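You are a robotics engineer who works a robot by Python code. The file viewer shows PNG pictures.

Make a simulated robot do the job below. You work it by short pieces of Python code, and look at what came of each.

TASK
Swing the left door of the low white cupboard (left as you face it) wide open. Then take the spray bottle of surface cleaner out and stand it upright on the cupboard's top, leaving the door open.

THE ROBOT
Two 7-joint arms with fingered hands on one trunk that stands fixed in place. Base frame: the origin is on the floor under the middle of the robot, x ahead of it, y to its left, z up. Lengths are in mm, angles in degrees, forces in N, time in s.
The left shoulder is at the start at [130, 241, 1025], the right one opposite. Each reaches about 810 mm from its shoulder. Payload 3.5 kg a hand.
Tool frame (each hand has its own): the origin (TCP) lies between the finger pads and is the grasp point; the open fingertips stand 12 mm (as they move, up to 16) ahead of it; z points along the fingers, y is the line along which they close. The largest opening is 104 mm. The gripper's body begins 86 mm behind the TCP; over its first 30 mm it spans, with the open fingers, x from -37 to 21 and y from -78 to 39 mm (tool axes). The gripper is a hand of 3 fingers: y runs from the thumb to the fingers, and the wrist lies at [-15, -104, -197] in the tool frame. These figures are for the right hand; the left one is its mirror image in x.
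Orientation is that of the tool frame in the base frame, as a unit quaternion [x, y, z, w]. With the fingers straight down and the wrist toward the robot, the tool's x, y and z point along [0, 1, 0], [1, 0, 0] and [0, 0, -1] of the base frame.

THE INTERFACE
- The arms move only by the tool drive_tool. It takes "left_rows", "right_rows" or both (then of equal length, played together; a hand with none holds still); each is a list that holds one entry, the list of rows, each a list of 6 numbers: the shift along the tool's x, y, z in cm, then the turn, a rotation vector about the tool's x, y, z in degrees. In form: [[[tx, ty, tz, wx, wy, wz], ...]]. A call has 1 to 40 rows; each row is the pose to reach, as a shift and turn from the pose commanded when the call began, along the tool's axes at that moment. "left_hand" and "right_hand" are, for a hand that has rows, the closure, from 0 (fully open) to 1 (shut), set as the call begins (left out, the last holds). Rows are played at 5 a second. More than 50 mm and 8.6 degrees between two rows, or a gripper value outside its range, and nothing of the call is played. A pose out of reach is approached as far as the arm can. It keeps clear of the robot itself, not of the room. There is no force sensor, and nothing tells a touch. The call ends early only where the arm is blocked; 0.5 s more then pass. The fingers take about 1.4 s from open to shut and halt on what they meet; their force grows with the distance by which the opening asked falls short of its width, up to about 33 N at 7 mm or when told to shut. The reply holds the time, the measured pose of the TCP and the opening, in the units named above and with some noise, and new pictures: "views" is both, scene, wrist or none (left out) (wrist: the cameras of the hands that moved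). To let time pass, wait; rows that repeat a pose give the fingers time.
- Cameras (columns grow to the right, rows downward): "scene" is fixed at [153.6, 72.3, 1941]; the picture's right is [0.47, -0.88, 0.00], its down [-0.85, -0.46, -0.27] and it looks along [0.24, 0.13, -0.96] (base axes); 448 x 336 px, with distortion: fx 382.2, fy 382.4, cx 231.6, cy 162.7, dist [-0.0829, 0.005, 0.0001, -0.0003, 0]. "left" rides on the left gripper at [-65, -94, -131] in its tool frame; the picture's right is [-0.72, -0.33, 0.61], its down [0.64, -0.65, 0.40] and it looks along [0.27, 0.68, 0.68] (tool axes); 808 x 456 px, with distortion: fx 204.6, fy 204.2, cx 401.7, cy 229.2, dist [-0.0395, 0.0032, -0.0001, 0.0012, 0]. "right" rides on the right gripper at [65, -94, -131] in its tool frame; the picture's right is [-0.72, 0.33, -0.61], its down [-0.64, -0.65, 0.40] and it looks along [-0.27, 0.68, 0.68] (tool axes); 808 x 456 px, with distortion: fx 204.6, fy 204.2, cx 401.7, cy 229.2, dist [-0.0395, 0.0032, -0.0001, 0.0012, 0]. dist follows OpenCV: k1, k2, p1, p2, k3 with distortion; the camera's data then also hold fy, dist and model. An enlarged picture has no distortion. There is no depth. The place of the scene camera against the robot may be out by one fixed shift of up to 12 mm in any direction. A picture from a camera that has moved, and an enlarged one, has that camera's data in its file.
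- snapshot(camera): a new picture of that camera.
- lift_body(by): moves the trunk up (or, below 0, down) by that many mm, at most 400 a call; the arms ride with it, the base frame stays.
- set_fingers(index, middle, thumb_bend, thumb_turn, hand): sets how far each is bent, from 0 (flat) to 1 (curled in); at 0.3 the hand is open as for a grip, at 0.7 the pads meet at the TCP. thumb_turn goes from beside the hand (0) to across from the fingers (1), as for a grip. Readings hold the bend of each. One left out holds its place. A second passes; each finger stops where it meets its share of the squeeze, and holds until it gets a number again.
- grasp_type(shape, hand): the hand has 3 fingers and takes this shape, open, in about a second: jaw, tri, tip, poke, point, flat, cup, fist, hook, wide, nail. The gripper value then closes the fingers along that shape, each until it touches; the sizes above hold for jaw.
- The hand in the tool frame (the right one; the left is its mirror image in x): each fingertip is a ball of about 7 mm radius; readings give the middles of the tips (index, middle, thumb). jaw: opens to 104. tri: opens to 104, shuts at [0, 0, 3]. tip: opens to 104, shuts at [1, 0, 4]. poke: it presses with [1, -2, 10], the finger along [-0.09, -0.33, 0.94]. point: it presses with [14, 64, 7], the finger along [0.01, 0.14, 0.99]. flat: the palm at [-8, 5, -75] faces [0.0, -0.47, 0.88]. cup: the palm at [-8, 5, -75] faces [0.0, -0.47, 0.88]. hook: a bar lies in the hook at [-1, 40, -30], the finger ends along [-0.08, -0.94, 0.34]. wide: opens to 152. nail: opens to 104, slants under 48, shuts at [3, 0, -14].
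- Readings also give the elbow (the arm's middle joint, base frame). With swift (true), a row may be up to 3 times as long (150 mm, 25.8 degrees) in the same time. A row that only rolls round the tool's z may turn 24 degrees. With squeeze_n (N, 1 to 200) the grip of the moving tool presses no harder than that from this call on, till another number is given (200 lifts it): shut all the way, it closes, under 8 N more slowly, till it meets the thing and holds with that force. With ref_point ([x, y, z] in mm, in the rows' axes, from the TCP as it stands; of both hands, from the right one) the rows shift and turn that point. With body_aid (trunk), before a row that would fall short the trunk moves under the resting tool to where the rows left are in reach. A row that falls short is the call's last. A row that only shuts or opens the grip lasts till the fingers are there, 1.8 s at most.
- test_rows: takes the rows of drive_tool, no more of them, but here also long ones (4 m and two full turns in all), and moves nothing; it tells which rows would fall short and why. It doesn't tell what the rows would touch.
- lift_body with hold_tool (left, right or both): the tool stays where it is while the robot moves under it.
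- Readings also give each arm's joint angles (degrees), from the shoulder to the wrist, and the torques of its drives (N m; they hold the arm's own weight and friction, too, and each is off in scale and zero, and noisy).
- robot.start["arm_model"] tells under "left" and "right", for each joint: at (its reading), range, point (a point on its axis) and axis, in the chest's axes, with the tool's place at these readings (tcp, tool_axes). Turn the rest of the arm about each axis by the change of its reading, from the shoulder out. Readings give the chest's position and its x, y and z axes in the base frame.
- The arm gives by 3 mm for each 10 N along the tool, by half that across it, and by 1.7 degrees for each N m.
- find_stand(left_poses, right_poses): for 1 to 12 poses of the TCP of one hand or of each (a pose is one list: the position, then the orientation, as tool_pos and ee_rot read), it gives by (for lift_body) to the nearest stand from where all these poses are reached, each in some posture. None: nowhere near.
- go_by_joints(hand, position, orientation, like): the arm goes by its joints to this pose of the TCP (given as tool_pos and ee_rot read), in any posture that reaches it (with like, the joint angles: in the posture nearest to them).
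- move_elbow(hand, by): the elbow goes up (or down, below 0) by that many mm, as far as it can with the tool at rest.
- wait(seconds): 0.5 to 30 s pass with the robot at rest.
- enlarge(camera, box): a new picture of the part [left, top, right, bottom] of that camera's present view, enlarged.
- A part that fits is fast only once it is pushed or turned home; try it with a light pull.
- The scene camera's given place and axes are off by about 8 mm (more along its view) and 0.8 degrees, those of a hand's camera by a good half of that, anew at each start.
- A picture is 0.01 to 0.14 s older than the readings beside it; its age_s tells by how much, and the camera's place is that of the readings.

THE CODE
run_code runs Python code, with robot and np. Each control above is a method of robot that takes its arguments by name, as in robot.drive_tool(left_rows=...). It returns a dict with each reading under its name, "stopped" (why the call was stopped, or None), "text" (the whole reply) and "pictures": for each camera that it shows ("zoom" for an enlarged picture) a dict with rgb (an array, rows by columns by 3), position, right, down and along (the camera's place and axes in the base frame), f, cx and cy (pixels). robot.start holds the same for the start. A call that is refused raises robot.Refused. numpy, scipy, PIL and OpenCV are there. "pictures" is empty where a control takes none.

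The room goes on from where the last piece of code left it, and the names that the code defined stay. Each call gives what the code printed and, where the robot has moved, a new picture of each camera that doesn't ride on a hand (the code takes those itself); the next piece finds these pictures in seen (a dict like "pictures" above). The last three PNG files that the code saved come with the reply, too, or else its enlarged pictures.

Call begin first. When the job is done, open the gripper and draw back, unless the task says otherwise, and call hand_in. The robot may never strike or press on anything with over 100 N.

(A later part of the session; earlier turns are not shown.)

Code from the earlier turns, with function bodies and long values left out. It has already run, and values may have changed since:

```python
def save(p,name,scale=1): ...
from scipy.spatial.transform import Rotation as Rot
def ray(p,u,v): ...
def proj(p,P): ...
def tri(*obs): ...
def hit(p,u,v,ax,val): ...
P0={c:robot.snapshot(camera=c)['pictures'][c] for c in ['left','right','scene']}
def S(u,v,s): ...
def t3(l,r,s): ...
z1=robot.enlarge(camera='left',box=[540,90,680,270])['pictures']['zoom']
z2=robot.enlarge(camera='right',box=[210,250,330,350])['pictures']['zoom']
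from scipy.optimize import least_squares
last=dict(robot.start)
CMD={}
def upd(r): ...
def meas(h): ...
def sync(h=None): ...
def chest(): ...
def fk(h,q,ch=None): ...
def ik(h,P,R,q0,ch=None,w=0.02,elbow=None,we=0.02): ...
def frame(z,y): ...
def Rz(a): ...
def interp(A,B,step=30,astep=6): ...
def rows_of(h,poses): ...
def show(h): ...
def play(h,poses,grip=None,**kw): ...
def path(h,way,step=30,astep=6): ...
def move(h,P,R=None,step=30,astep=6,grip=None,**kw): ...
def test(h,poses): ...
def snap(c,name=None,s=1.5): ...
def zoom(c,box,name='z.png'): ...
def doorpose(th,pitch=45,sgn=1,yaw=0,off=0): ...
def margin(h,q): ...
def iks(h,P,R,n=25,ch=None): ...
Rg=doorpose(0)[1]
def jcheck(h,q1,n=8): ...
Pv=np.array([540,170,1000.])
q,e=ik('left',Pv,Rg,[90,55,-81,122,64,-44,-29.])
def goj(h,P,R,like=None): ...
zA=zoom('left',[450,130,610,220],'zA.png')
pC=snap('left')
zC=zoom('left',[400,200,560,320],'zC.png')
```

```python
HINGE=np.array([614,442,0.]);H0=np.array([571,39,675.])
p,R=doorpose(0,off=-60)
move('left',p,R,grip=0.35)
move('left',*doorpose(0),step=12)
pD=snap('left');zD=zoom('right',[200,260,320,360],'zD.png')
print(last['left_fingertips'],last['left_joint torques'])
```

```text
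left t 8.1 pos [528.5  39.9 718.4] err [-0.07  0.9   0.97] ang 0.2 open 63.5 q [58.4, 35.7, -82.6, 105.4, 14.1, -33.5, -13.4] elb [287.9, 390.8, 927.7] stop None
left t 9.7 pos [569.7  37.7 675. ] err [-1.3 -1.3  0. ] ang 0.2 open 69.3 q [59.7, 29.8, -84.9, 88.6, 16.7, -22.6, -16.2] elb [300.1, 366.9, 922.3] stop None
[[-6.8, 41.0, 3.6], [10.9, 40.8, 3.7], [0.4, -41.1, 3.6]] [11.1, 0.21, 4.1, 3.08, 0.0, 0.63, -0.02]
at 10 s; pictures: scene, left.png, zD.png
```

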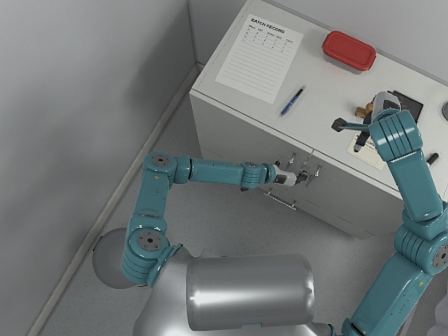

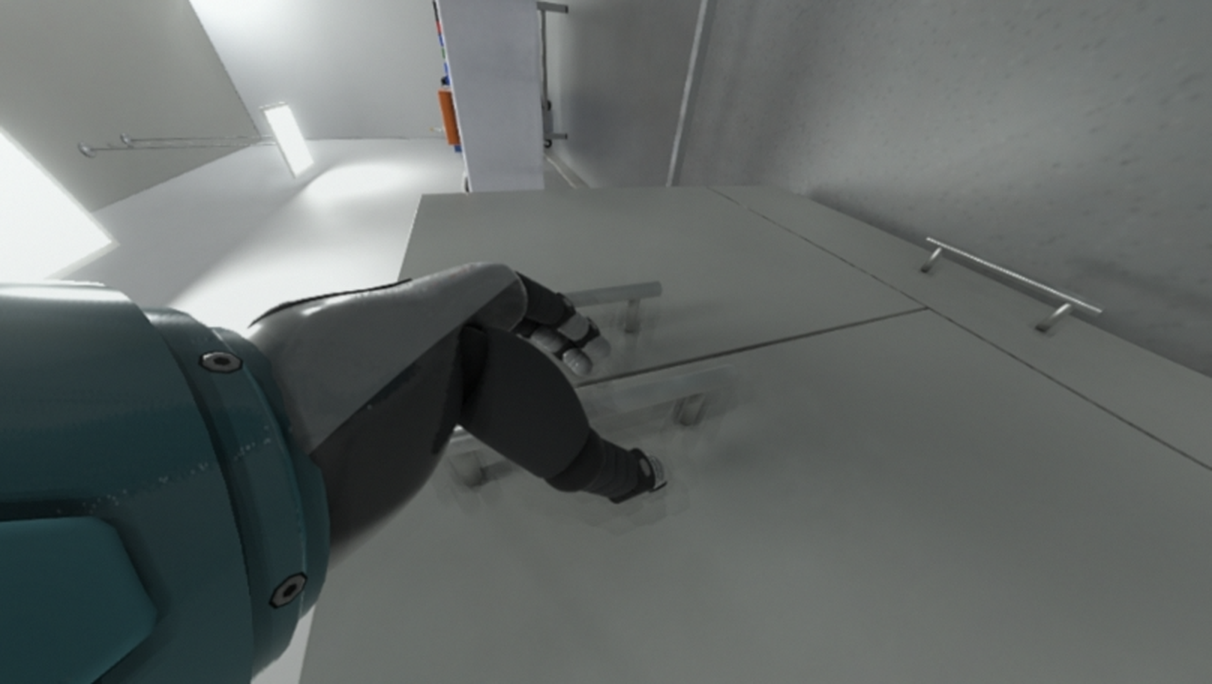

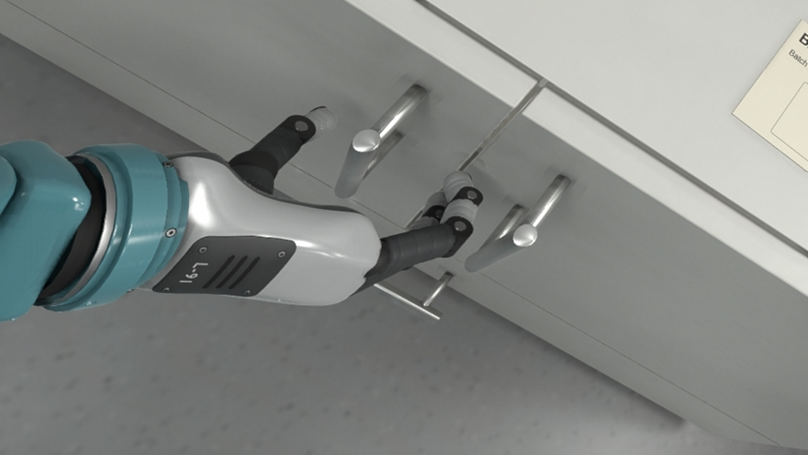

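```python
p,R=meas('left');tips=[p+R@np.array(t) for t in last['left_fingertips']]
print(tips,proj(zD,tips))
print(hit(zD,322,119,2,tips[2][2]),hit(zD,458,185,2,tips[1][2]),'bar',hit(zD,366,140,2,763),hit(zD,345,188,2,594),'door',hit(zD,419,91,2,742))
zE=zoom('left',[360,200,500,340],'zE.png')
print(proj(zE,[[566,39,594],[566,39,675]]+tips))
```

```text
[array([567.33,  -3.3 , 667.69]), array([579.91,  -3.12, 680.14]), array([572.64,  78.79, 672.69])] [[418.84 216.35]
 [438.01 194.35]
 [299.28 131.73]]
[583.77  75.15 672.69] [589.42  -8.45 680.14] bar [570.29  43.23 763.  ] [571.15  42.66 594.  ] door [607.15  42.72 742.  ]
[[582.78 153.16]
 [322.72 214.24]
 [298.41 104.02]
 [258.51 140.55]
 [389.88 369.32]]
at 10 s; pictures: zE.png
```

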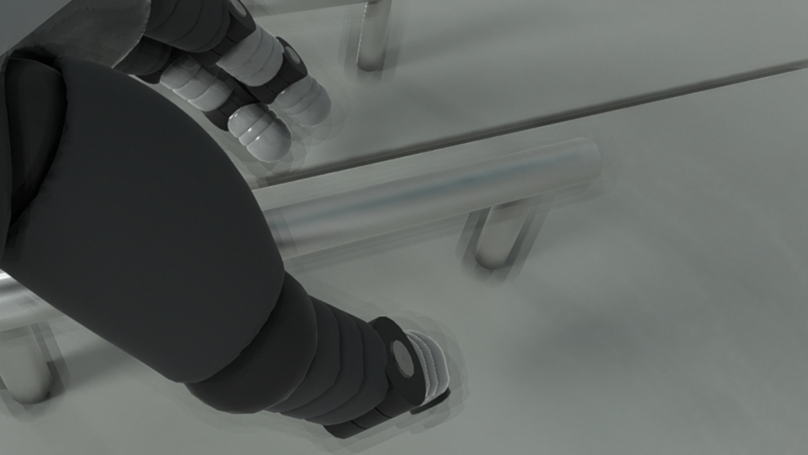

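```python
HINGE=np.array([609,447,0.]);H0=np.array([568,45,675.])
move('left',*doorpose(0),step=5)
play('left',[CMD['left']],grip=1.0)
r=upd(robot.wait(seconds=0.5));show('left')
print(last['left_fingertips'],last['left_joint torques'],last['left_bend'])
zE=zoom('left',[360,200,500,340],'zE.png');zD=zoom('right',[200,260,320,360],'zD.png')
```

```text
left t 10.3 pos [568.3  45.  675.5] err [0.3 0.  0.5] ang 0.2 open 69.3 q [59.4, 31.1, -84.8, 89.6, 16.6, -22.3, -16.2] elb [299.3, 371.2, 921.1] stop None
left t 13.2 pos [568.6  45.  674.3] err [ 0.6  0.  -0.7] ang 0.1 open 1.0 q [59.4, 31.0, -84.8, 89.3, 16.6, -22.2, -16.2] elb [297.6, 373.6, 922.1] stop None
left t 13.7 pos [569.7  47.7 674.6] err [ 1.7  2.7 -0.4] ang 0.3 open 0.0 q [59.5, 31.1, -84.8, 89.1, 16.7, -22.0, -16.2] elb [297.9, 372.5, 924.2] stop None
[[-5.8, 3.6, 4.0], [8.9, -2.5, 0.1], [-2.1, -3.5, -0.1]] [9.05, -0.45, 2.3, 4.76, 0.51, 0.81, 0.1] [0.7, 0.73, 0.69, 1.0]
at 14 s; pictures: scene, zE.png, zD.png
```

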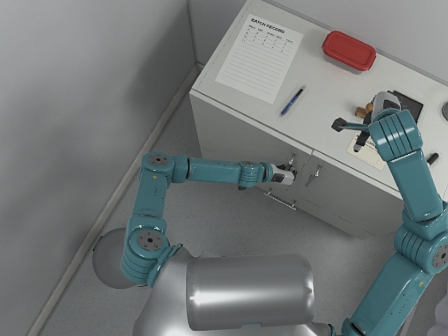

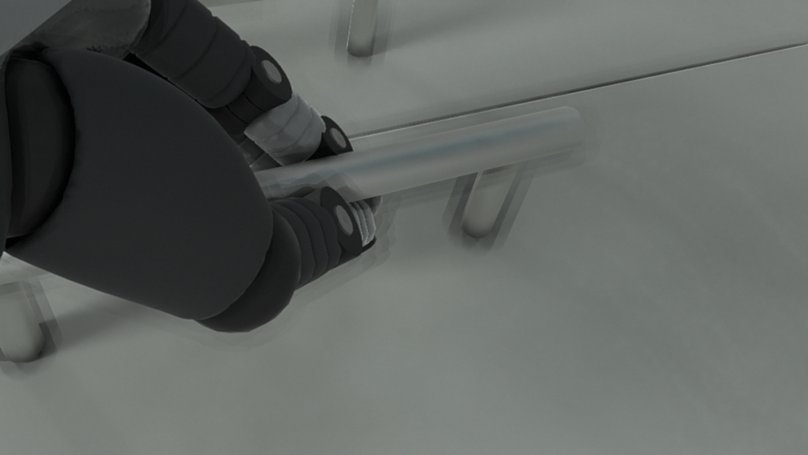

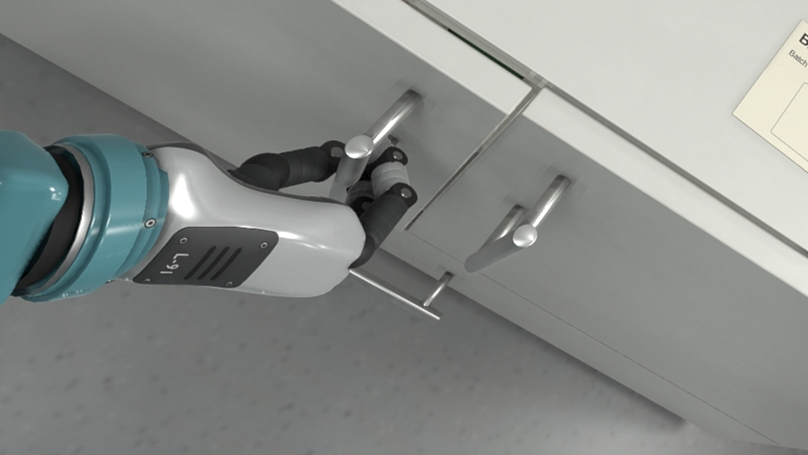

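```python
def arc(a,b,d=2):
    n=int(np.ceil(abs(b-a)/d));return [doorpose(t) for t in np.linspace(a,b,n+1)[1:]]
play('left',arc(0,6,1)+arc(6,20,2))
print(last['left_fingertips'],last['left_joint torques'],last['left_bend'])
pB=snap('right');pD=snap('left')
```

```text
left t 16.8 pos [431.6  82.7 674.9] err [-1.38 -0.57 -0.1 ] ang 0.2 open 0.0 q [60.9, 49.8, -98.9, 110.8, 16.6, -10.7, -25.7] elb [255.1, 453.4, 960.6] stop None
[[-6.9, 2.4, 3.8], [11.2, -4.3, -0.3], [0.7, -0.8, 0.4]] [8.93, 3.4, 4.03, 2.69, 0.01, 0.21, -0.06] [0.7, 0.74, 0.7, 1.0]
at 17 s; pictures: scene, right.png, left.png
```

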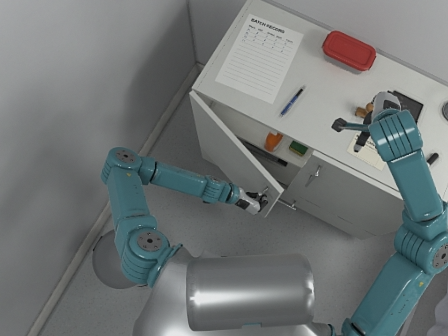

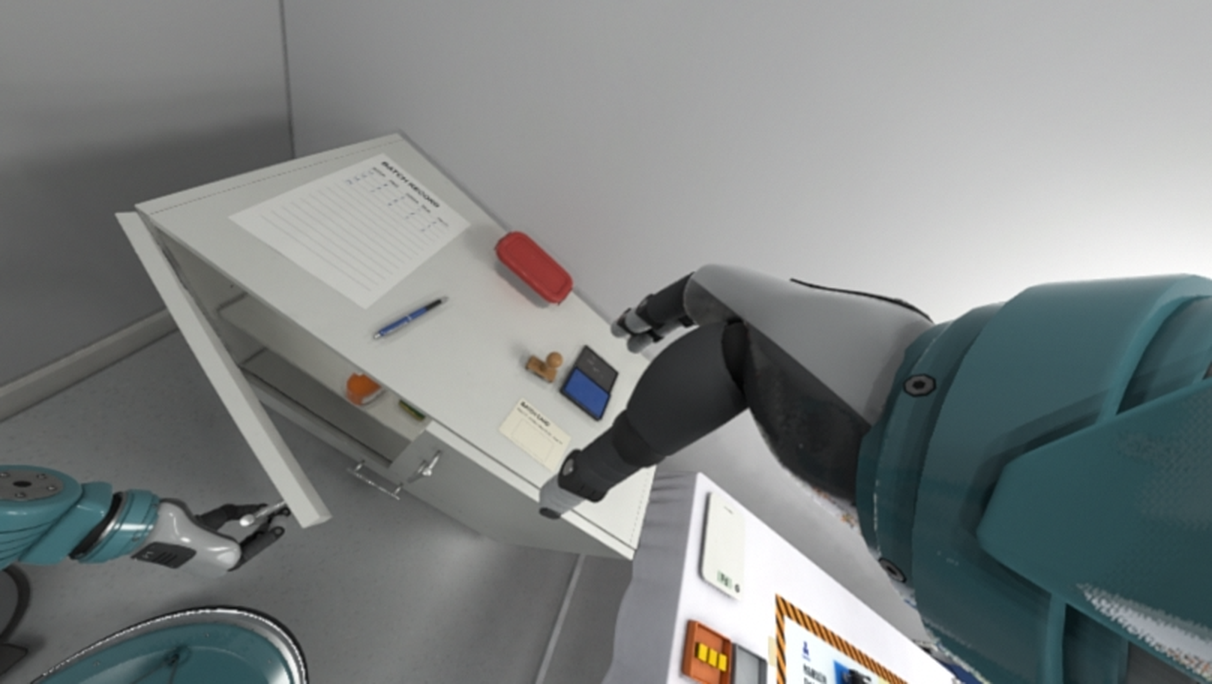

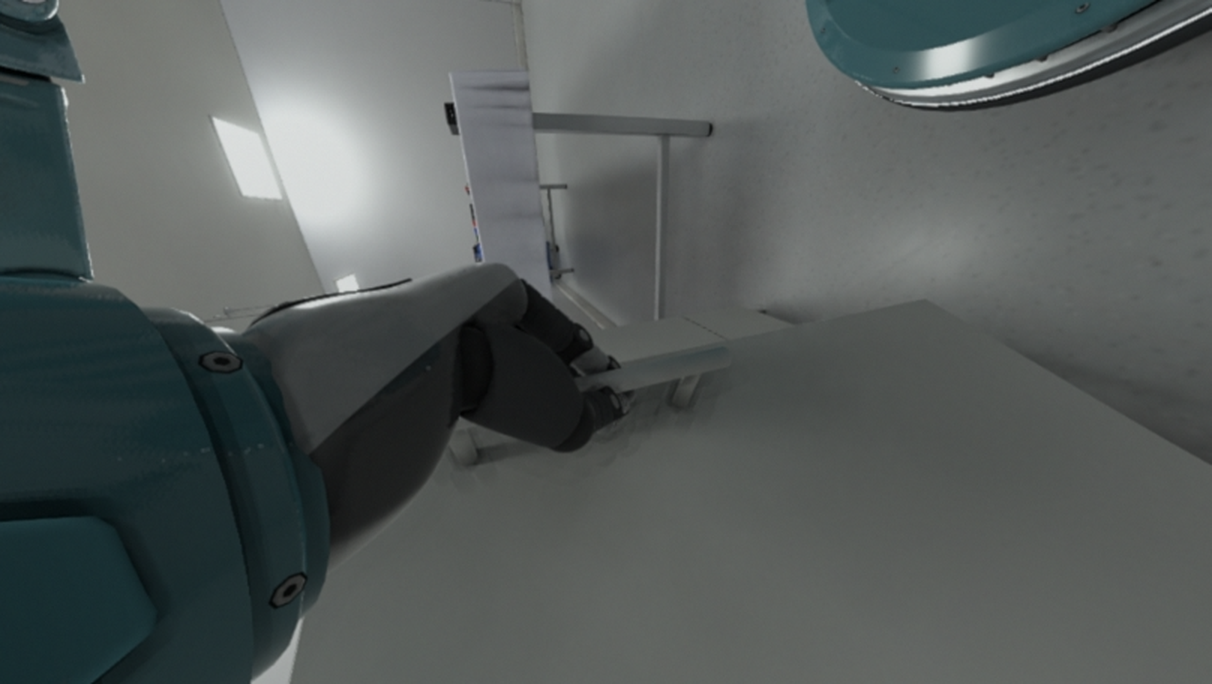

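```python
def tool_err(h):
    p,R=meas(h);return R.T@(p-CMD[h][0])
play('left',arc(20,33,2));print(tool_err('left'),last['left_fingertips'],last['left_joint torques'])
if not last['stopped']:
    play('left',arc(33,45,2));print(tool_err('left'),last['left_fingertips'],last['left_joint torques'])
pB=snap('right');pD=snap('left')
```

```text
left t 18.8 pos [353.1 131.1 674.7] err [-2.57 -1.08 -0.3 ] ang 0.2 open 0.0 q [72.9, 60.1, -119.9, 117.1, 14.4, 3.3, -31.7] elb [238.8, 490.5, 1006.9] stop None
[-1.32  2.31 -0.89] [[-5.8, 5.8, 5.2], [11.3, -5.8, -0.4], [0.7, -0.8, 0.4]] [8.93, 5.55, 3.94, 1.41, 0.11, -0.08, -0.15]
left t 20.4 pos [293.3 190.8 674.6] err [-2.45 -0.93 -0.4 ] ang 0.6 open 0.0 q [86.5, 67.6, -140.1, 116.7, -2.8, 19.3, -26.1] elb [217.4, 513.6, 1049.2] stop None
[-1.06  2.39 -0.46] [[-7.6, 5.7, 4.8], [11.3, -5.8, -0.4], [-1.0, 0.0, 0.1]] [9.36, 3.49, 4.17, 0.13, 0.33, -0.47, -0.19]
at 20 s; pictures: scene, right.png, left.png
```

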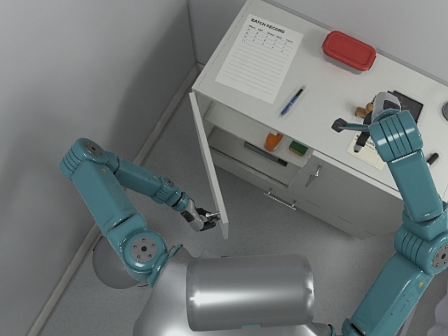

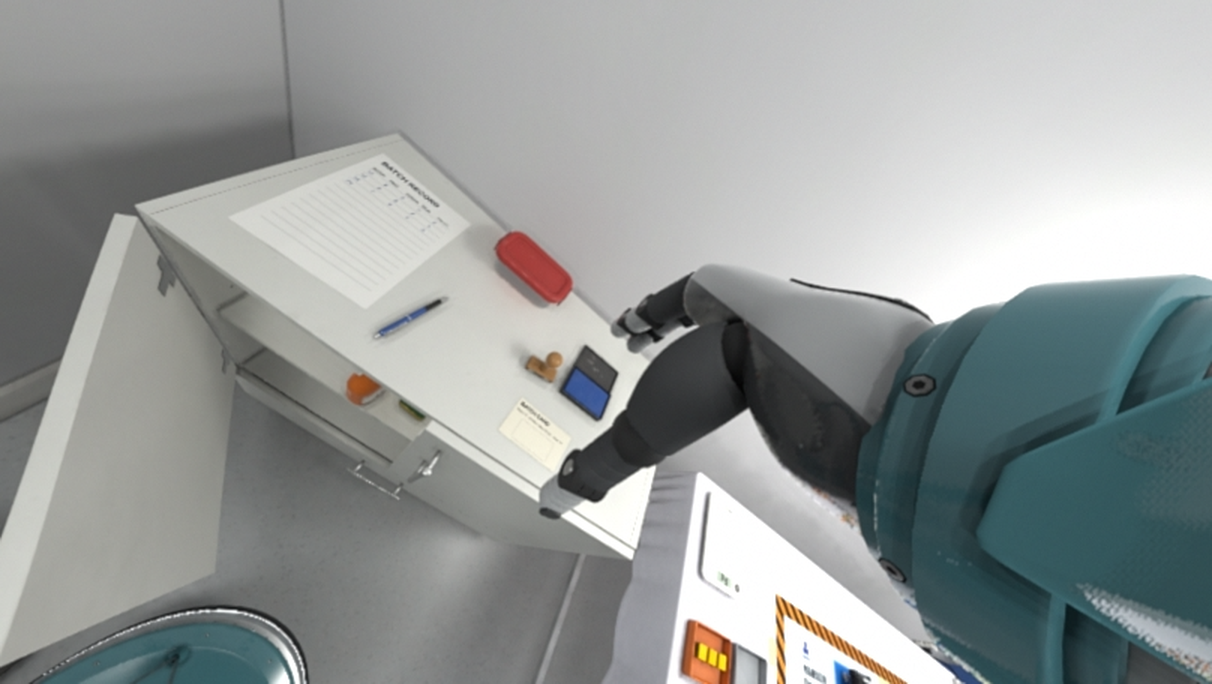

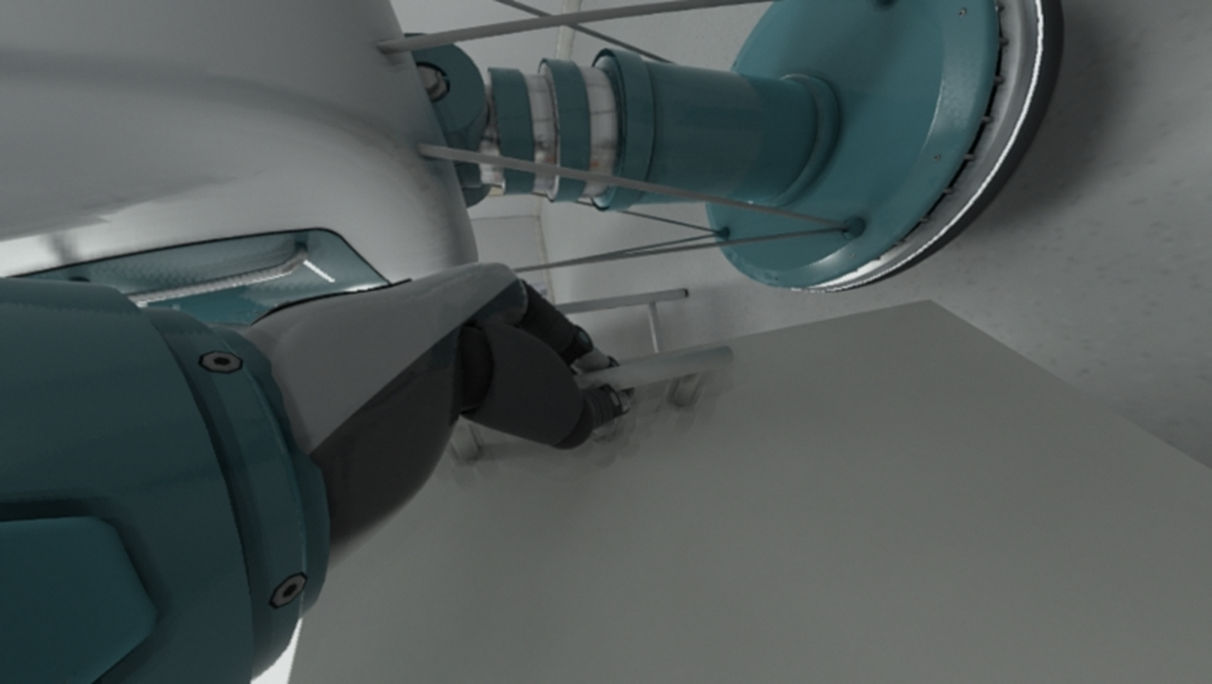

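```python
dr=0.
def dp(t,d):
    p,R=doorpose(t);return p+R[:,1]*d,R
def swing(a,b,slope=0.05):
    global dr
    e=tool_err('left')[1]
    n=int(np.ceil(abs(b-a)/2));d1=dr+e+slope*(b-a)*0
    ps=[dp(t,dr+(d1-dr)*min(1,(k+1)/3)) for k,t in enumerate(np.linspace(a,b,n+1)[1:])]
    dr=d1;play('left',ps);print('dr',dr,tool_err('left'),last['left_fingertips'],last['left_joint torques'])
swing(45,54)
if not last['stopped']: swing(54,63)
if not last['stopped']: swing(63,72)
pB=snap('right');pD=snap('left')
```

```text
left t 22.0 pos [255.8 240.9 675.2] err [-1.94 -1.58  0.2 ] ang 0.3 open 0.0 q [80.7, 77.5, -132.6, 113.1, -28.0, 34.2, -13.7] elb [170.6, 532.1, 1058.0] stop None
dr 2.388830464907552 [ 0.22  2.5  -0.04] [[-6.2, 3.8, 3.9], [9.8, -6.9, 0.1], [-1.0, 0.0, 0.1]] [6.1, 3.85, 3.03, 1.11, 0.46, -0.09, -0.1]
left t 23.4 pos [227.  296.7 675. ] err [-0.85 -2.11  0.  ] ang 0.4 open 0.0 q [74.1, 83.6, -123.9, 106.6, -36.9, 50.2, -16.6] elb [139.6, 539.2, 1064.5] stop None
dr 4.888502096201561 [1.04 1.72 1.06] [[-6.2, 3.8, 3.9], [10.2, -6.9, -1.0], [-1.0, 0.0, 0.1]] [5.4, 4.62, 3.54, 0.85, 0.69, -0.12, -0.09]
left t 24.9 pos [206.9 361.1 675.1] err [-0.82  1.37  0.1 ] ang 0.3 open 0.0 q [73.6, 85.6, -122.2, 97.0, -40.7, 64.2, -25.4] elb [132.9, 539.0, 1070.0] stop None
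dr 6.604683242629907 [-1.03  0.35 -1.18] [[-6.2, 3.8, 3.9], [10.2, -6.9, -1.0], [-1.1, -1.2, 0.2]] [4.99, 6.04, 3.45, 1.28, 0.94, 0.67, -0.18]
at 25 s; pictures: scene, right.png, left.png
```

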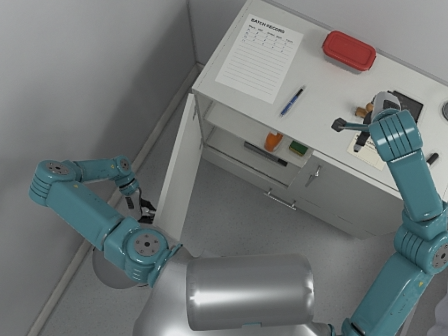

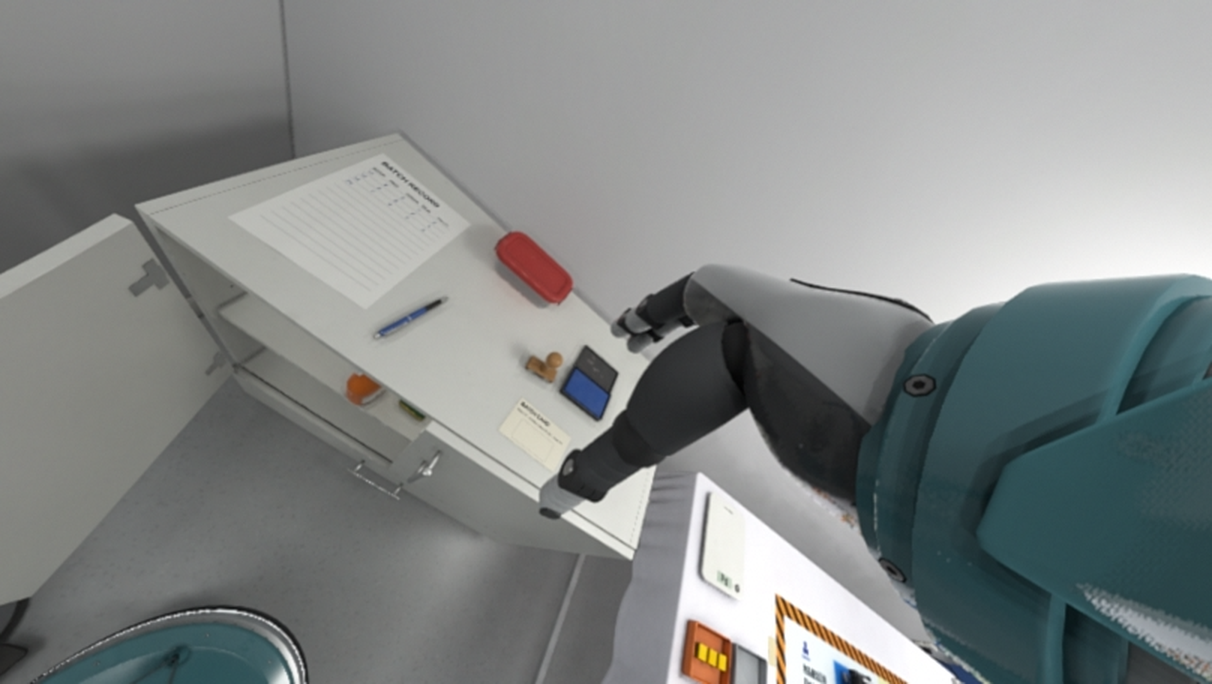

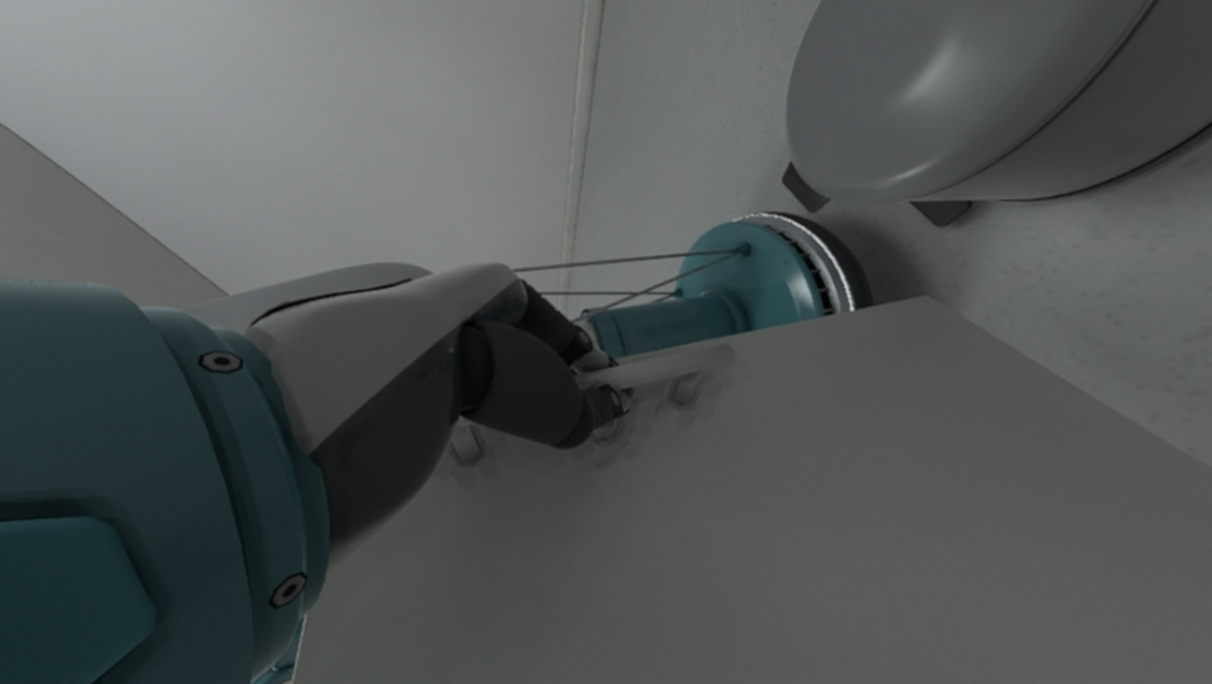

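```python
def circ(P):
    P=np.array(P)[:,:2];s=least_squares(lambda c:np.linalg.norm(P-c[:2],axis=1)-c[2],[*P.mean(0)+[-50,20],120]);return s.x,np.abs(s.fun).max()
for z in (0,15,30):
    A=[hit(pD,*S(*uv,1.5),2,z) for uv in [(1040,200),(1090,188),(1130,173),(1170,152),(1210,125)]]
    B=[hit(P0['left'],*S(*uv,1.5),2,z) for uv in [(862,640),(872,616),(900,606),(930,609),(960,622)]]
    print(z,np.array(A+B).round(),circ(A+B))
for z in (250,300,350,400,450):
    A=[hit(pD,*S(*uv,1.5),2,z) for uv in [(935,193),(980,170),(1020,145),(1060,110),(1100,70),(1155,0)]]
    print(z,circ(A),np.array(A)[:,0].max())
print('door corner',hit(pD,*S(930,296,1.5),2,257))
print(fk('left',last['left_joint angles'])[2])
```

```text
0 [[ 84. 388.   0.]
 [106. 423.   0.]
 [116. 449.   0.]
 [118. 475.   0.]
 [115. 500.   0.]
 [ 83. 561.   0.]
 [118. 502.   0.]
 [113. 427.   0.]
 [ 86. 372.   0.]
 [ 46. 337.   0.]] (array([-37.62, 469.73, 154.58]), np.float64(8.315443845886506))
15 [[ 87. 391.  15.]
 [109. 425.  15.]
 [118. 451.  15.]
 [121. 476.  15.]
 [118. 501.  15.]
 [ 86. 559.  15.]
 [120. 500.  15.]
 [116. 426.  15.]
 [ 89. 372.  15.]
 [ 49. 337.  15.]] (array([-33.73, 468.71, 153.02]), np.float64(9.15535674628677))
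30 [[ 91. 394.  30.]
 [112. 427.  30.]
 [121. 452.  30.]
 [124. 477.  30.]
 [121. 501.  30.]
 [ 88. 556.  30.]
 [122. 498.  30.]
 [118. 425.  30.]
 [ 92. 371.  30.]
 [ 52. 337.  30.]] (array([-29.94, 467.69, 151.57]), np.float64(9.952465710554009))
250 (array([-71.04, 466.18, 162.29]), np.float64(0.7307629584823871)) 91.61479552662465
300 (array([-36.68, 472.06, 145.05]), np.float64(0.6531379025461774)) 108.70478962832163
350 (array([ -2.31, 477.94, 127.81]), np.float64(0.5755128650958738)) 125.79478373001861
400 (array([ 32.06, 483.81, 110.57]), np.float64(0.49788758962453983)) 142.88477783171558
450 (array([ 66.43, 489.69,  93.33]), np.float64(0.42026251050073427)) 159.97477193341257
door corner [164.9 323.3 257. ]
[array([  97.32,  173.6 , 1105.25]), array([  97.32,  240.6 , 1105.24]), array([ 103.44,  330.87, 1101.92]), array([ 131.48,  539.5 , 1069.01]), array([176.8 , 551.13, 988.  ]), array([265.64, 515.98, 824.48]), array([243.98, 476.  , 793.55])]
at 25 s; pictures: none, as the robot has not moved
```

```python
def line2(p,u,v):
    o,d=ray(p,u,v);return o[:2],d[:2]/np.linalg.norm(d[:2])
def isect(a,b):
    t=np.linalg.solve(np.c_[a[1],-b[1]],b[0]-a[0]);return a[0]+a[1]*t[0]
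for a in[(200,150),(400,262)]:
  for b in [(282,20),(289,105)]:
    print(isect(line2(P0['left'],*S(*a,1.5)),line2(P0['right'],*S(*b,1.5))))
print('baseboard foot',[hit(P0['left'],*S(*uv,1.5),2,0) for uv in[(660,400),(810,665)]],[hit(P0['right'],*S(*uv,1.5),2,0) for uv in[(5,397),(180,310)]])
swing(72,79)
if not last['stopped']: swing(79,86)
print(fk('left',last['left_joint angles'])[2])
pD=snap('left')
```

```text
[1095.69  766.66]
[1100.86  769.43]
[1095.05  765.88]
[1100.21  768.65]
baseboard foot [array([1047.05,  713.29,    0.  ]), array([ 76.33, 723.76,   0.  ])] [array([367.4 , 717.63,   0.  ]), array([692.74, 721.54,   0.  ])]
left t 26.2 pos [199.  409.3 674.9] err [-0.73  0.09 -0.1 ] ang 0.5 open 0.0 q [73.0, 84.3, -120.9, 87.1, -43.4, 74.4, -33.0] elb [140.1, 539.8, 1063.9] stop None
dr 6.958867821806084 [-0.23  0.7  -0.09] [[-5.8, 3.6, 4.2], [10.2, -6.9, -1.0], [-0.2, -1.6, 1.2]] [4.16, 5.35, 3.0, 0.01, 0.68, 0.42, -0.09]
left t 27.5 pos [196.3 459.4 674.9] err [-1.18  0.08 -0.1 ] ang 0.3 open 0.0 q [72.3, 81.5, -119.7, 76.0, -46.7, 82.8, -41.6] elb [150.1, 534.6, 1057.1] stop None
dr 7.659560713983225 [-0.19  1.17 -0.04] [[-5.8, 3.6, 4.2], [10.2, -6.9, -1.0], [-0.2, -1.6, 1.2]] [3.73, 6.21, 1.29, -0.19, 0.13, 0.93, 0.01]
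[array([  97.52,  173.5 , 1105.36]), array([  97.52,  240.5 , 1105.36]), array([ 109.13,  330.04, 1098.67]), array([ 150.29,  535.15, 1058.3 ]), array([195.72, 573.82, 986.23]), array([292.14, 595.62, 824.68]), array([261.34, 562.25, 793.67])]
at 27 s; pictures: scene, left.png
```

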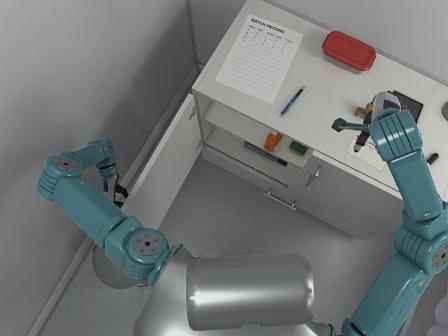

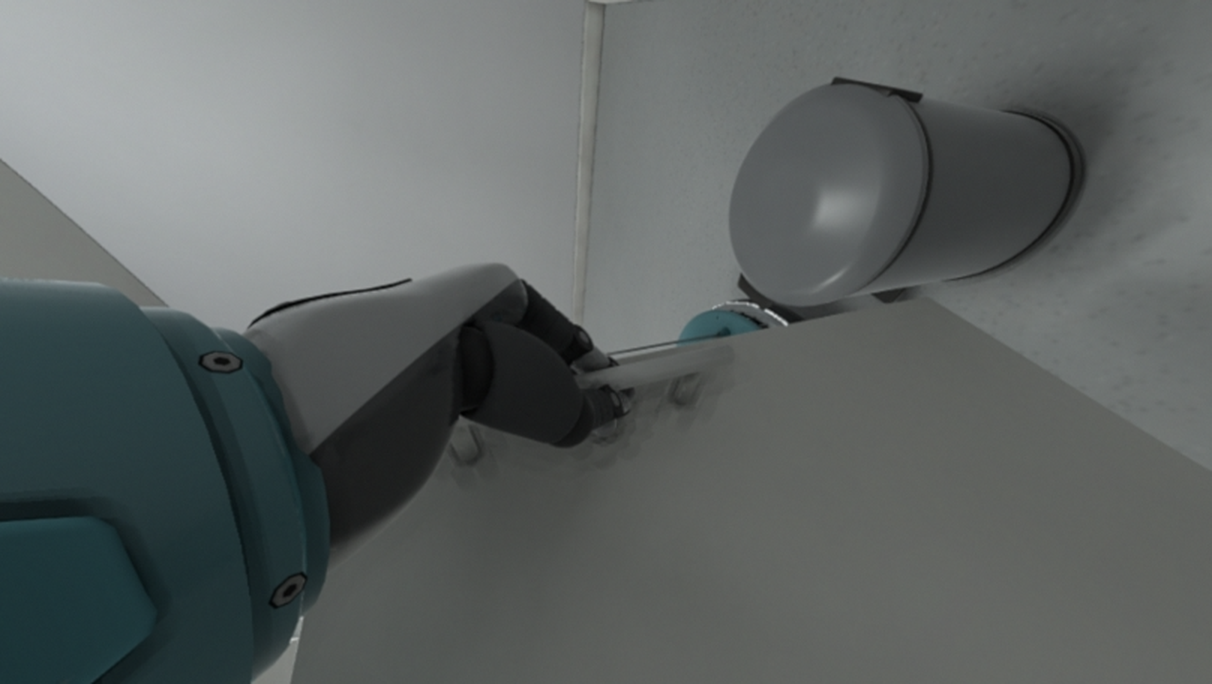

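```python
th=86
for b in (88,90,92,94):
    swing(th,b);th=b
    e=tool_err('left')
    if last['stopped'] or e[0]+e[2]>3: break
print(th,fk('left',last['left_joint angles'])[2])
pD=snap('left');pB=snap('right')
```

```text
left t 28.2 pos [199.2 474.  675.1] err [1.43 0.34 0.1 ] ang 0.2 open 0.0 q [72.1, 80.3, -119.4, 72.4, -47.9, 85.0, -44.3] elb [152.9, 533.8, 1049.5] stop None
dr 8.829236411380972 [-0.13 -1.44 -0.28] [[-5.8, 3.6, 4.2], [10.2, -6.9, -1.0], [-0.2, -1.6, 1.2]] [3.38, 6.17, 1.48, -0.71, 0.33, 0.76, -0.09]
left t 28.8 pos [198.9 488.1 675.8] err [0.25 0.1  0.8 ] ang 0.3 open 0.0 q [74.1, 78.1, -123.0, 67.5, -47.0, 87.0, -48.1] elb [167.5, 530.3, 1049.5] stop None
dr 7.38885035749375 [ 0.5  -0.25 -0.64] [[-5.8, 3.6, 4.2], [10.2, -6.9, -1.0], [-0.2, -1.6, 1.2]] [3.31, 6.04, 1.08, -0.88, 0.17, 0.9, -0.06]
left t 29.4 pos [199.3 503.9 674.9] err [-2.07  1.64 -0.1 ] ang 0.5 open 0.0 q [73.3, 76.1, -122.8, 62.8, -47.6, 89.4, -51.4] elb [174.0, 526.9, 1049.5] stop None
dr 7.141750178271776 [-1.19  2.12 -1.04] [[-5.8, 3.6, 4.2], [10.2, -6.9, -1.0], [-0.2, -1.6, 1.2]] [4.74, 6.24, 1.54, -0.82, 0.4, 0.61, -0.02]
left t 30.1 pos [203.5 516.6 676. ] err [0.49 0.11 1.  ] ang 0.1 open 0.0 q [72.8, 74.6, -122.6, 58.7, -48.5, 91.1, -54.7] elb [181.2, 529.3, 1042.9] stop None
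dr 9.263859629517087 [ 0.61 -0.48 -0.81] [[-7.6, 2.6, 3.9], [10.4, -8.6, -1.1], [1.4, 0.0, -0.4]] [4.23, 6.43, 0.87, -1.45, 0.21, 0.73, -0.03]
94 [array([  96.73,  173.9 , 1105.8 ]), array([  96.73,  240.9 , 1105.81]), array([ 117.66,  328.19, 1093.97]), array([ 179.04,  525.3 , 1041.31]), array([222.2 , 579.88, 978.79]), array([315.97, 638.62, 825.1 ]), array([280.87, 609.95, 793.97])]
at 30 s; pictures: scene, left.png, right.png
```

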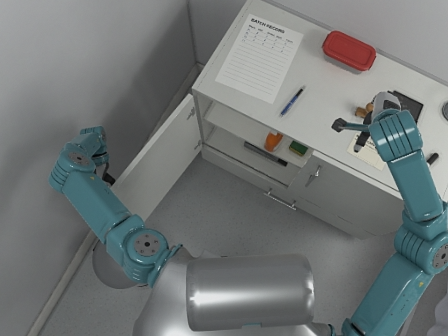

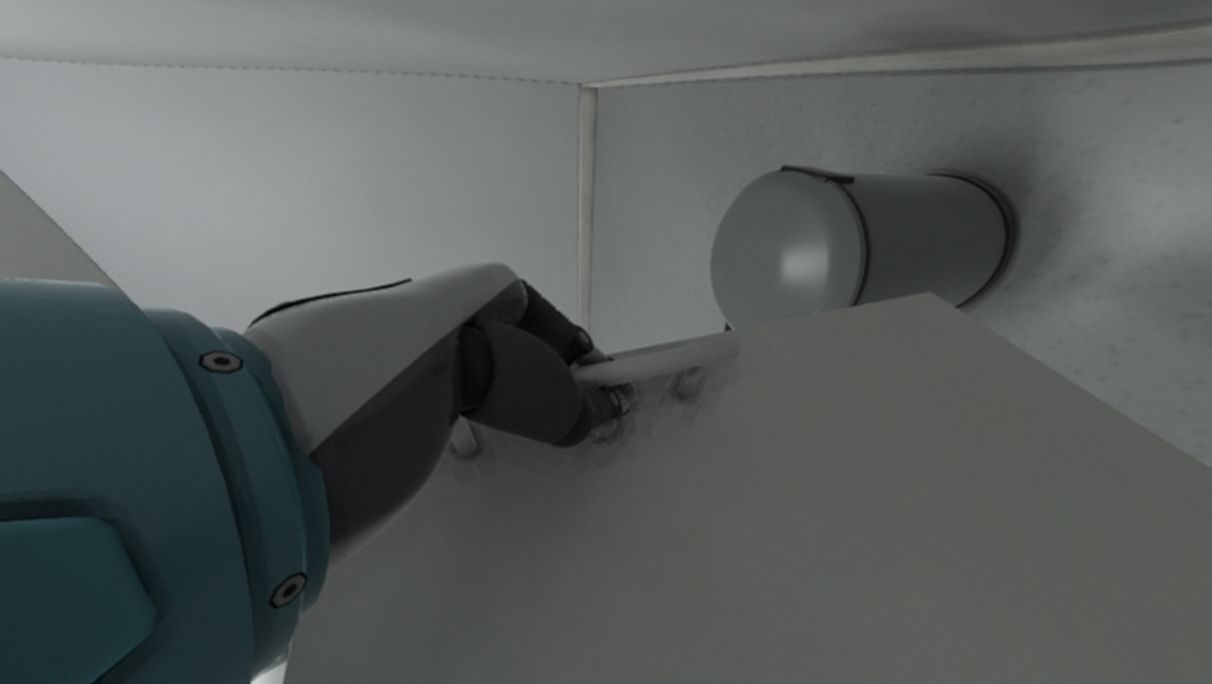

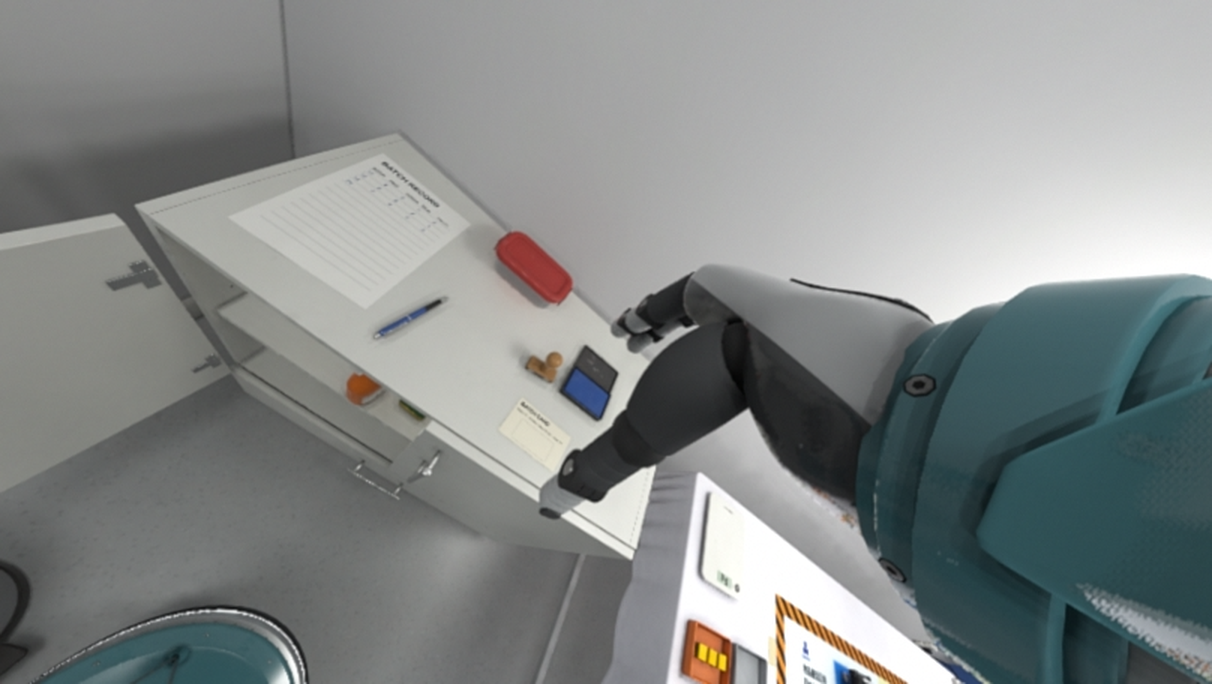

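```python
play('left',[CMD['left']],grip=0.3)
r=upd(robot.wait(seconds=0.6))
p,R=CMD['left']
up=[(p+[0,10,20],R),(p+[0,10,220],R)]
test('left',path('left',up,25,6))
pD=snap('left')
```

```text
left t 31.8 pos [203.2 516.7 676. ] err [0.19 0.21 1.  ] ang 0.2 open 72.7 q [72.8, 74.7, -122.6, 58.9, -48.5, 91.1, -54.6] elb [181.2, 529.3, 1042.9] stop None
every row is in reach
left fingertips at the last pose, as now bent (base frame): [[160.0, 531.0, 888.0], [159.0, 519.0, 900.0], [247.0, 521.0, 893.0]]
at 32 s; pictures: scene, left.png
```

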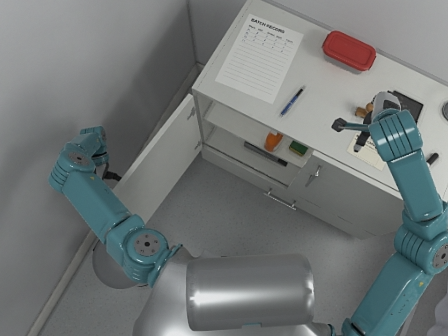

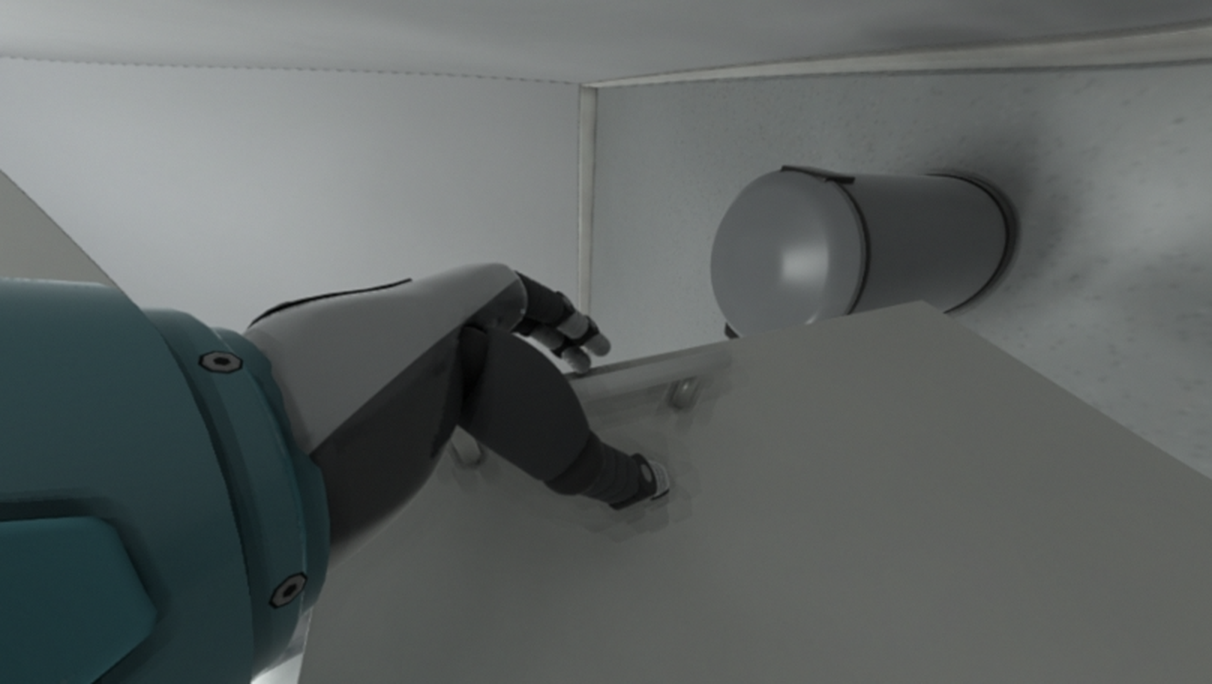

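```python
play('left',path('left',up,20,6))
pD=snap('left')
print(last['chest position'],last['trunk travel left (down, up)'])
zS=zoom('scene',[190,90,320,200],'zS.png')
zR=zoom('right',[130,180,310,330],'zR.png')
```

```text
left t 35.9 pos [203.9 526.6 892.9] err [ 0.89  0.11 -2.1 ] ang 0.2 open 72.9 q [38.5, 103.1, -56.5, 84.0, -55.1, 115.5, -39.0] elb [86.6, 542.8, 1161.8] stop None
[73.7, -0.2, 1120.2] [-205.0, 549.0]
at 36 s; pictures: scene, left.png, zS.png, zR.png
```

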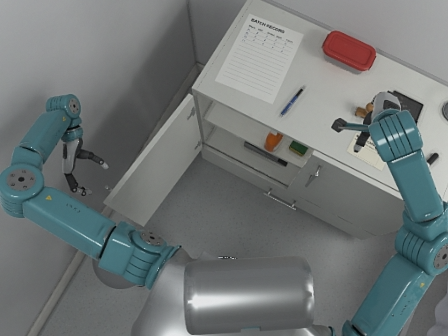

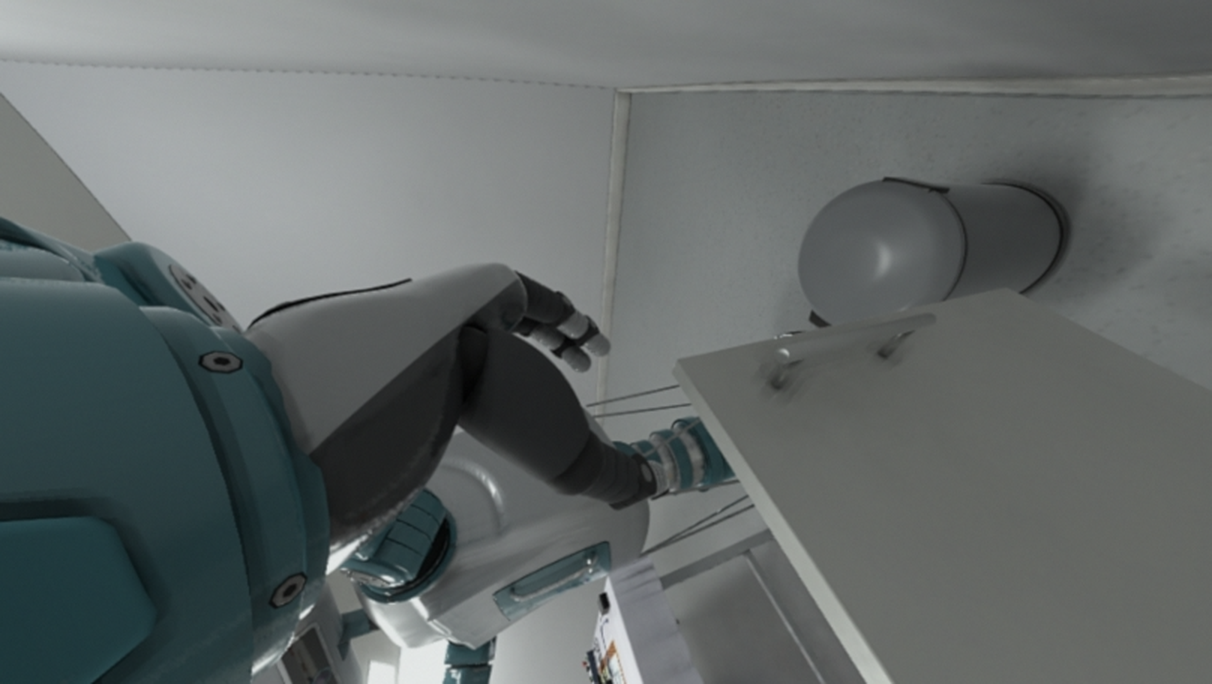

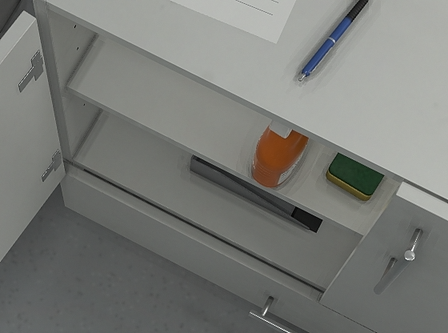

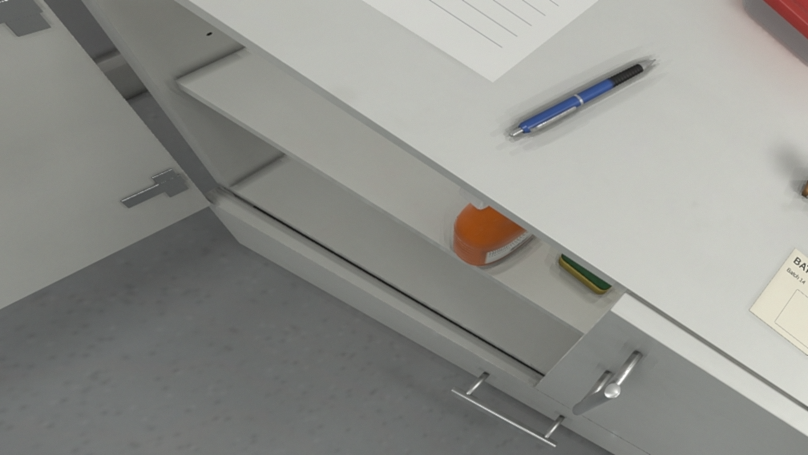

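```python
way=[([300,500,920],Rz(-70)@Rg),([480,300,920],Rz(-10)@Rg),([480,220,830],Rz(25)@Rg),([480,220,660],Rz(30)@Rg)]
test('left',path('left',way,50,8))
def sim(h,poses,every=3):
    q=np.array(last[h+'_joint angles'])
    for i,pp in enumerate(poses):
        q,e=ik(h,*pp,q)
        if i%every==0 or i==len(poses)-1:
            pts=fk(h,q)[2];print(i,pp[0].round(),q.round(),round(e,1),'elb',pts[3].round(),'wr',pts[5].round())
    return q
sim('left',path('left',way,50,8))
```

```text
every row is in reach
left fingertips at the last pose, as now bent (base frame): [[500.0, 182.0, 653.0], [511.0, 188.0, 665.0], [459.0, 260.0, 658.0]]
0 [227. 520. 901.] [ 29. 103. -47.  81. -49. 115. -34.] 0.0 elb [  98.  539. 1166.] wr [ 327.  652. 1051.]
3 [300. 500. 920.] [ 27.  97. -35.  76. -39. 114. -12.] 0.0 elb [ 110.  542. 1144.] wr [ 354.  657. 1070.]
6 [368. 425. 920.] [ 29. 103. -39.  93. -24.  85.   8.] 0.0 elb [ 101.  539. 1169.] wr [ 357.  590. 1070.]
9 [435. 350. 920.] [ 27. 102. -34. 111. -23.  51.  30.] 0.0 elb [ 103.  539. 1169.] wr [ 362.  499. 1070.]
12 [480. 284. 902.] [ 24.  88. -25. 127. -78.  28.  95.] 0.0 elb [ 123.  541. 1101.] wr [ 357.  395. 1052.]
15 [480. 236. 848.] [  16.   59.  -21.  137. -146.   51.  149.] 0.0 elb [132. 493. 953.] wr [325. 296. 998.]
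18 [480. 220. 745.] [  -0.   23.  -12.  126. -164.   52.  127.] 0.0 elb [ 63. 355. 837.] wr [318. 253. 895.]
20 [480. 220. 660.] [  -4.   12.   -8.  110. -164.   38.  113.] 0.0 elb [ 42. 298. 823.] wr [316. 246. 810.]
at 36 s; pictures: scene
```

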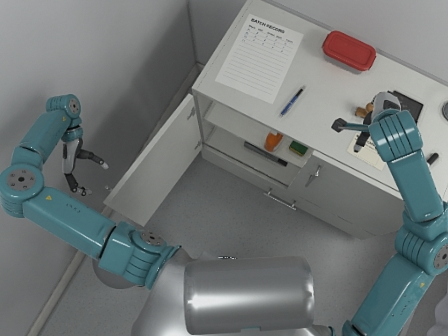

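```python
way=[([280,470,920],Rz(-72)@Rg),([490,270,930],Rz(-5)@Rg)]
play('left',path('left',way,30,6))
test('left',path('left',[([480,200,830],Rz(25)@Rg),([480,200,680],Rz(30)@Rg)],50,8))
sim('left',path('left',[([480,200,830],Rz(25)@Rg),([480,200,680],Rz(30)@Rg)],50,8),1)
pD=snap('left')
```

```text
left t 40.3 pos [490.2 269.3 927.6] err [ 0.2 -0.7 -2.4] ang 0.2 open 72.9 q [36.7, 83.3, -29.3, 126.3, -80.3, 36.4, 100.1] elb [138.1, 537.4, 1082.1] stop None
every row is in reach
left fingertips at the last pose, as now bent (base frame): [[500.0, 162.0, 673.0], [511.0, 168.0, 685.0], [460.0, 239.0, 678.0]]
0 [488. 252. 905.] [  32.   79.  -29.  132. -106.   35.  125.] 0.0 elb [ 142.  534. 1058.] wr [ 354.  351. 1055.]
1 [485. 235. 880.] [  26.   69.  -27.  136. -130.   44.  143.] 0.0 elb [ 148.  518. 1008.] wr [ 340.  316. 1030.]
2 [482. 218. 855.] [  23.   58.  -28.  138. -148.   54.  153.] 0.0 elb [152. 489. 954.] wr [ 328.  278. 1005.]
3 [480. 200. 830.] [  21.   47.  -32.  138. -164.   63.  158.] 0.0 elb [151. 452. 907.] wr [319. 240. 980.]
4 [480. 200. 780.] [   2.   13.   -8.  131. -164.   63.  118.] 0.2 elb [ 70. 304. 821.] wr [318. 236. 930.]
5 [480. 200. 730.] [  -3.    1.   -3.  124. -164.   55.  103.] 0.0 elb [ 45. 246. 817.] wr [317. 231. 880.]
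6 [480. 200. 680.] [  -4.    0.   -3.  114. -164.   45.  101.] 0.0 elb [ 37. 239. 818.] wr [316. 226. 830.]
at 40 s; pictures: scene, left.png
```

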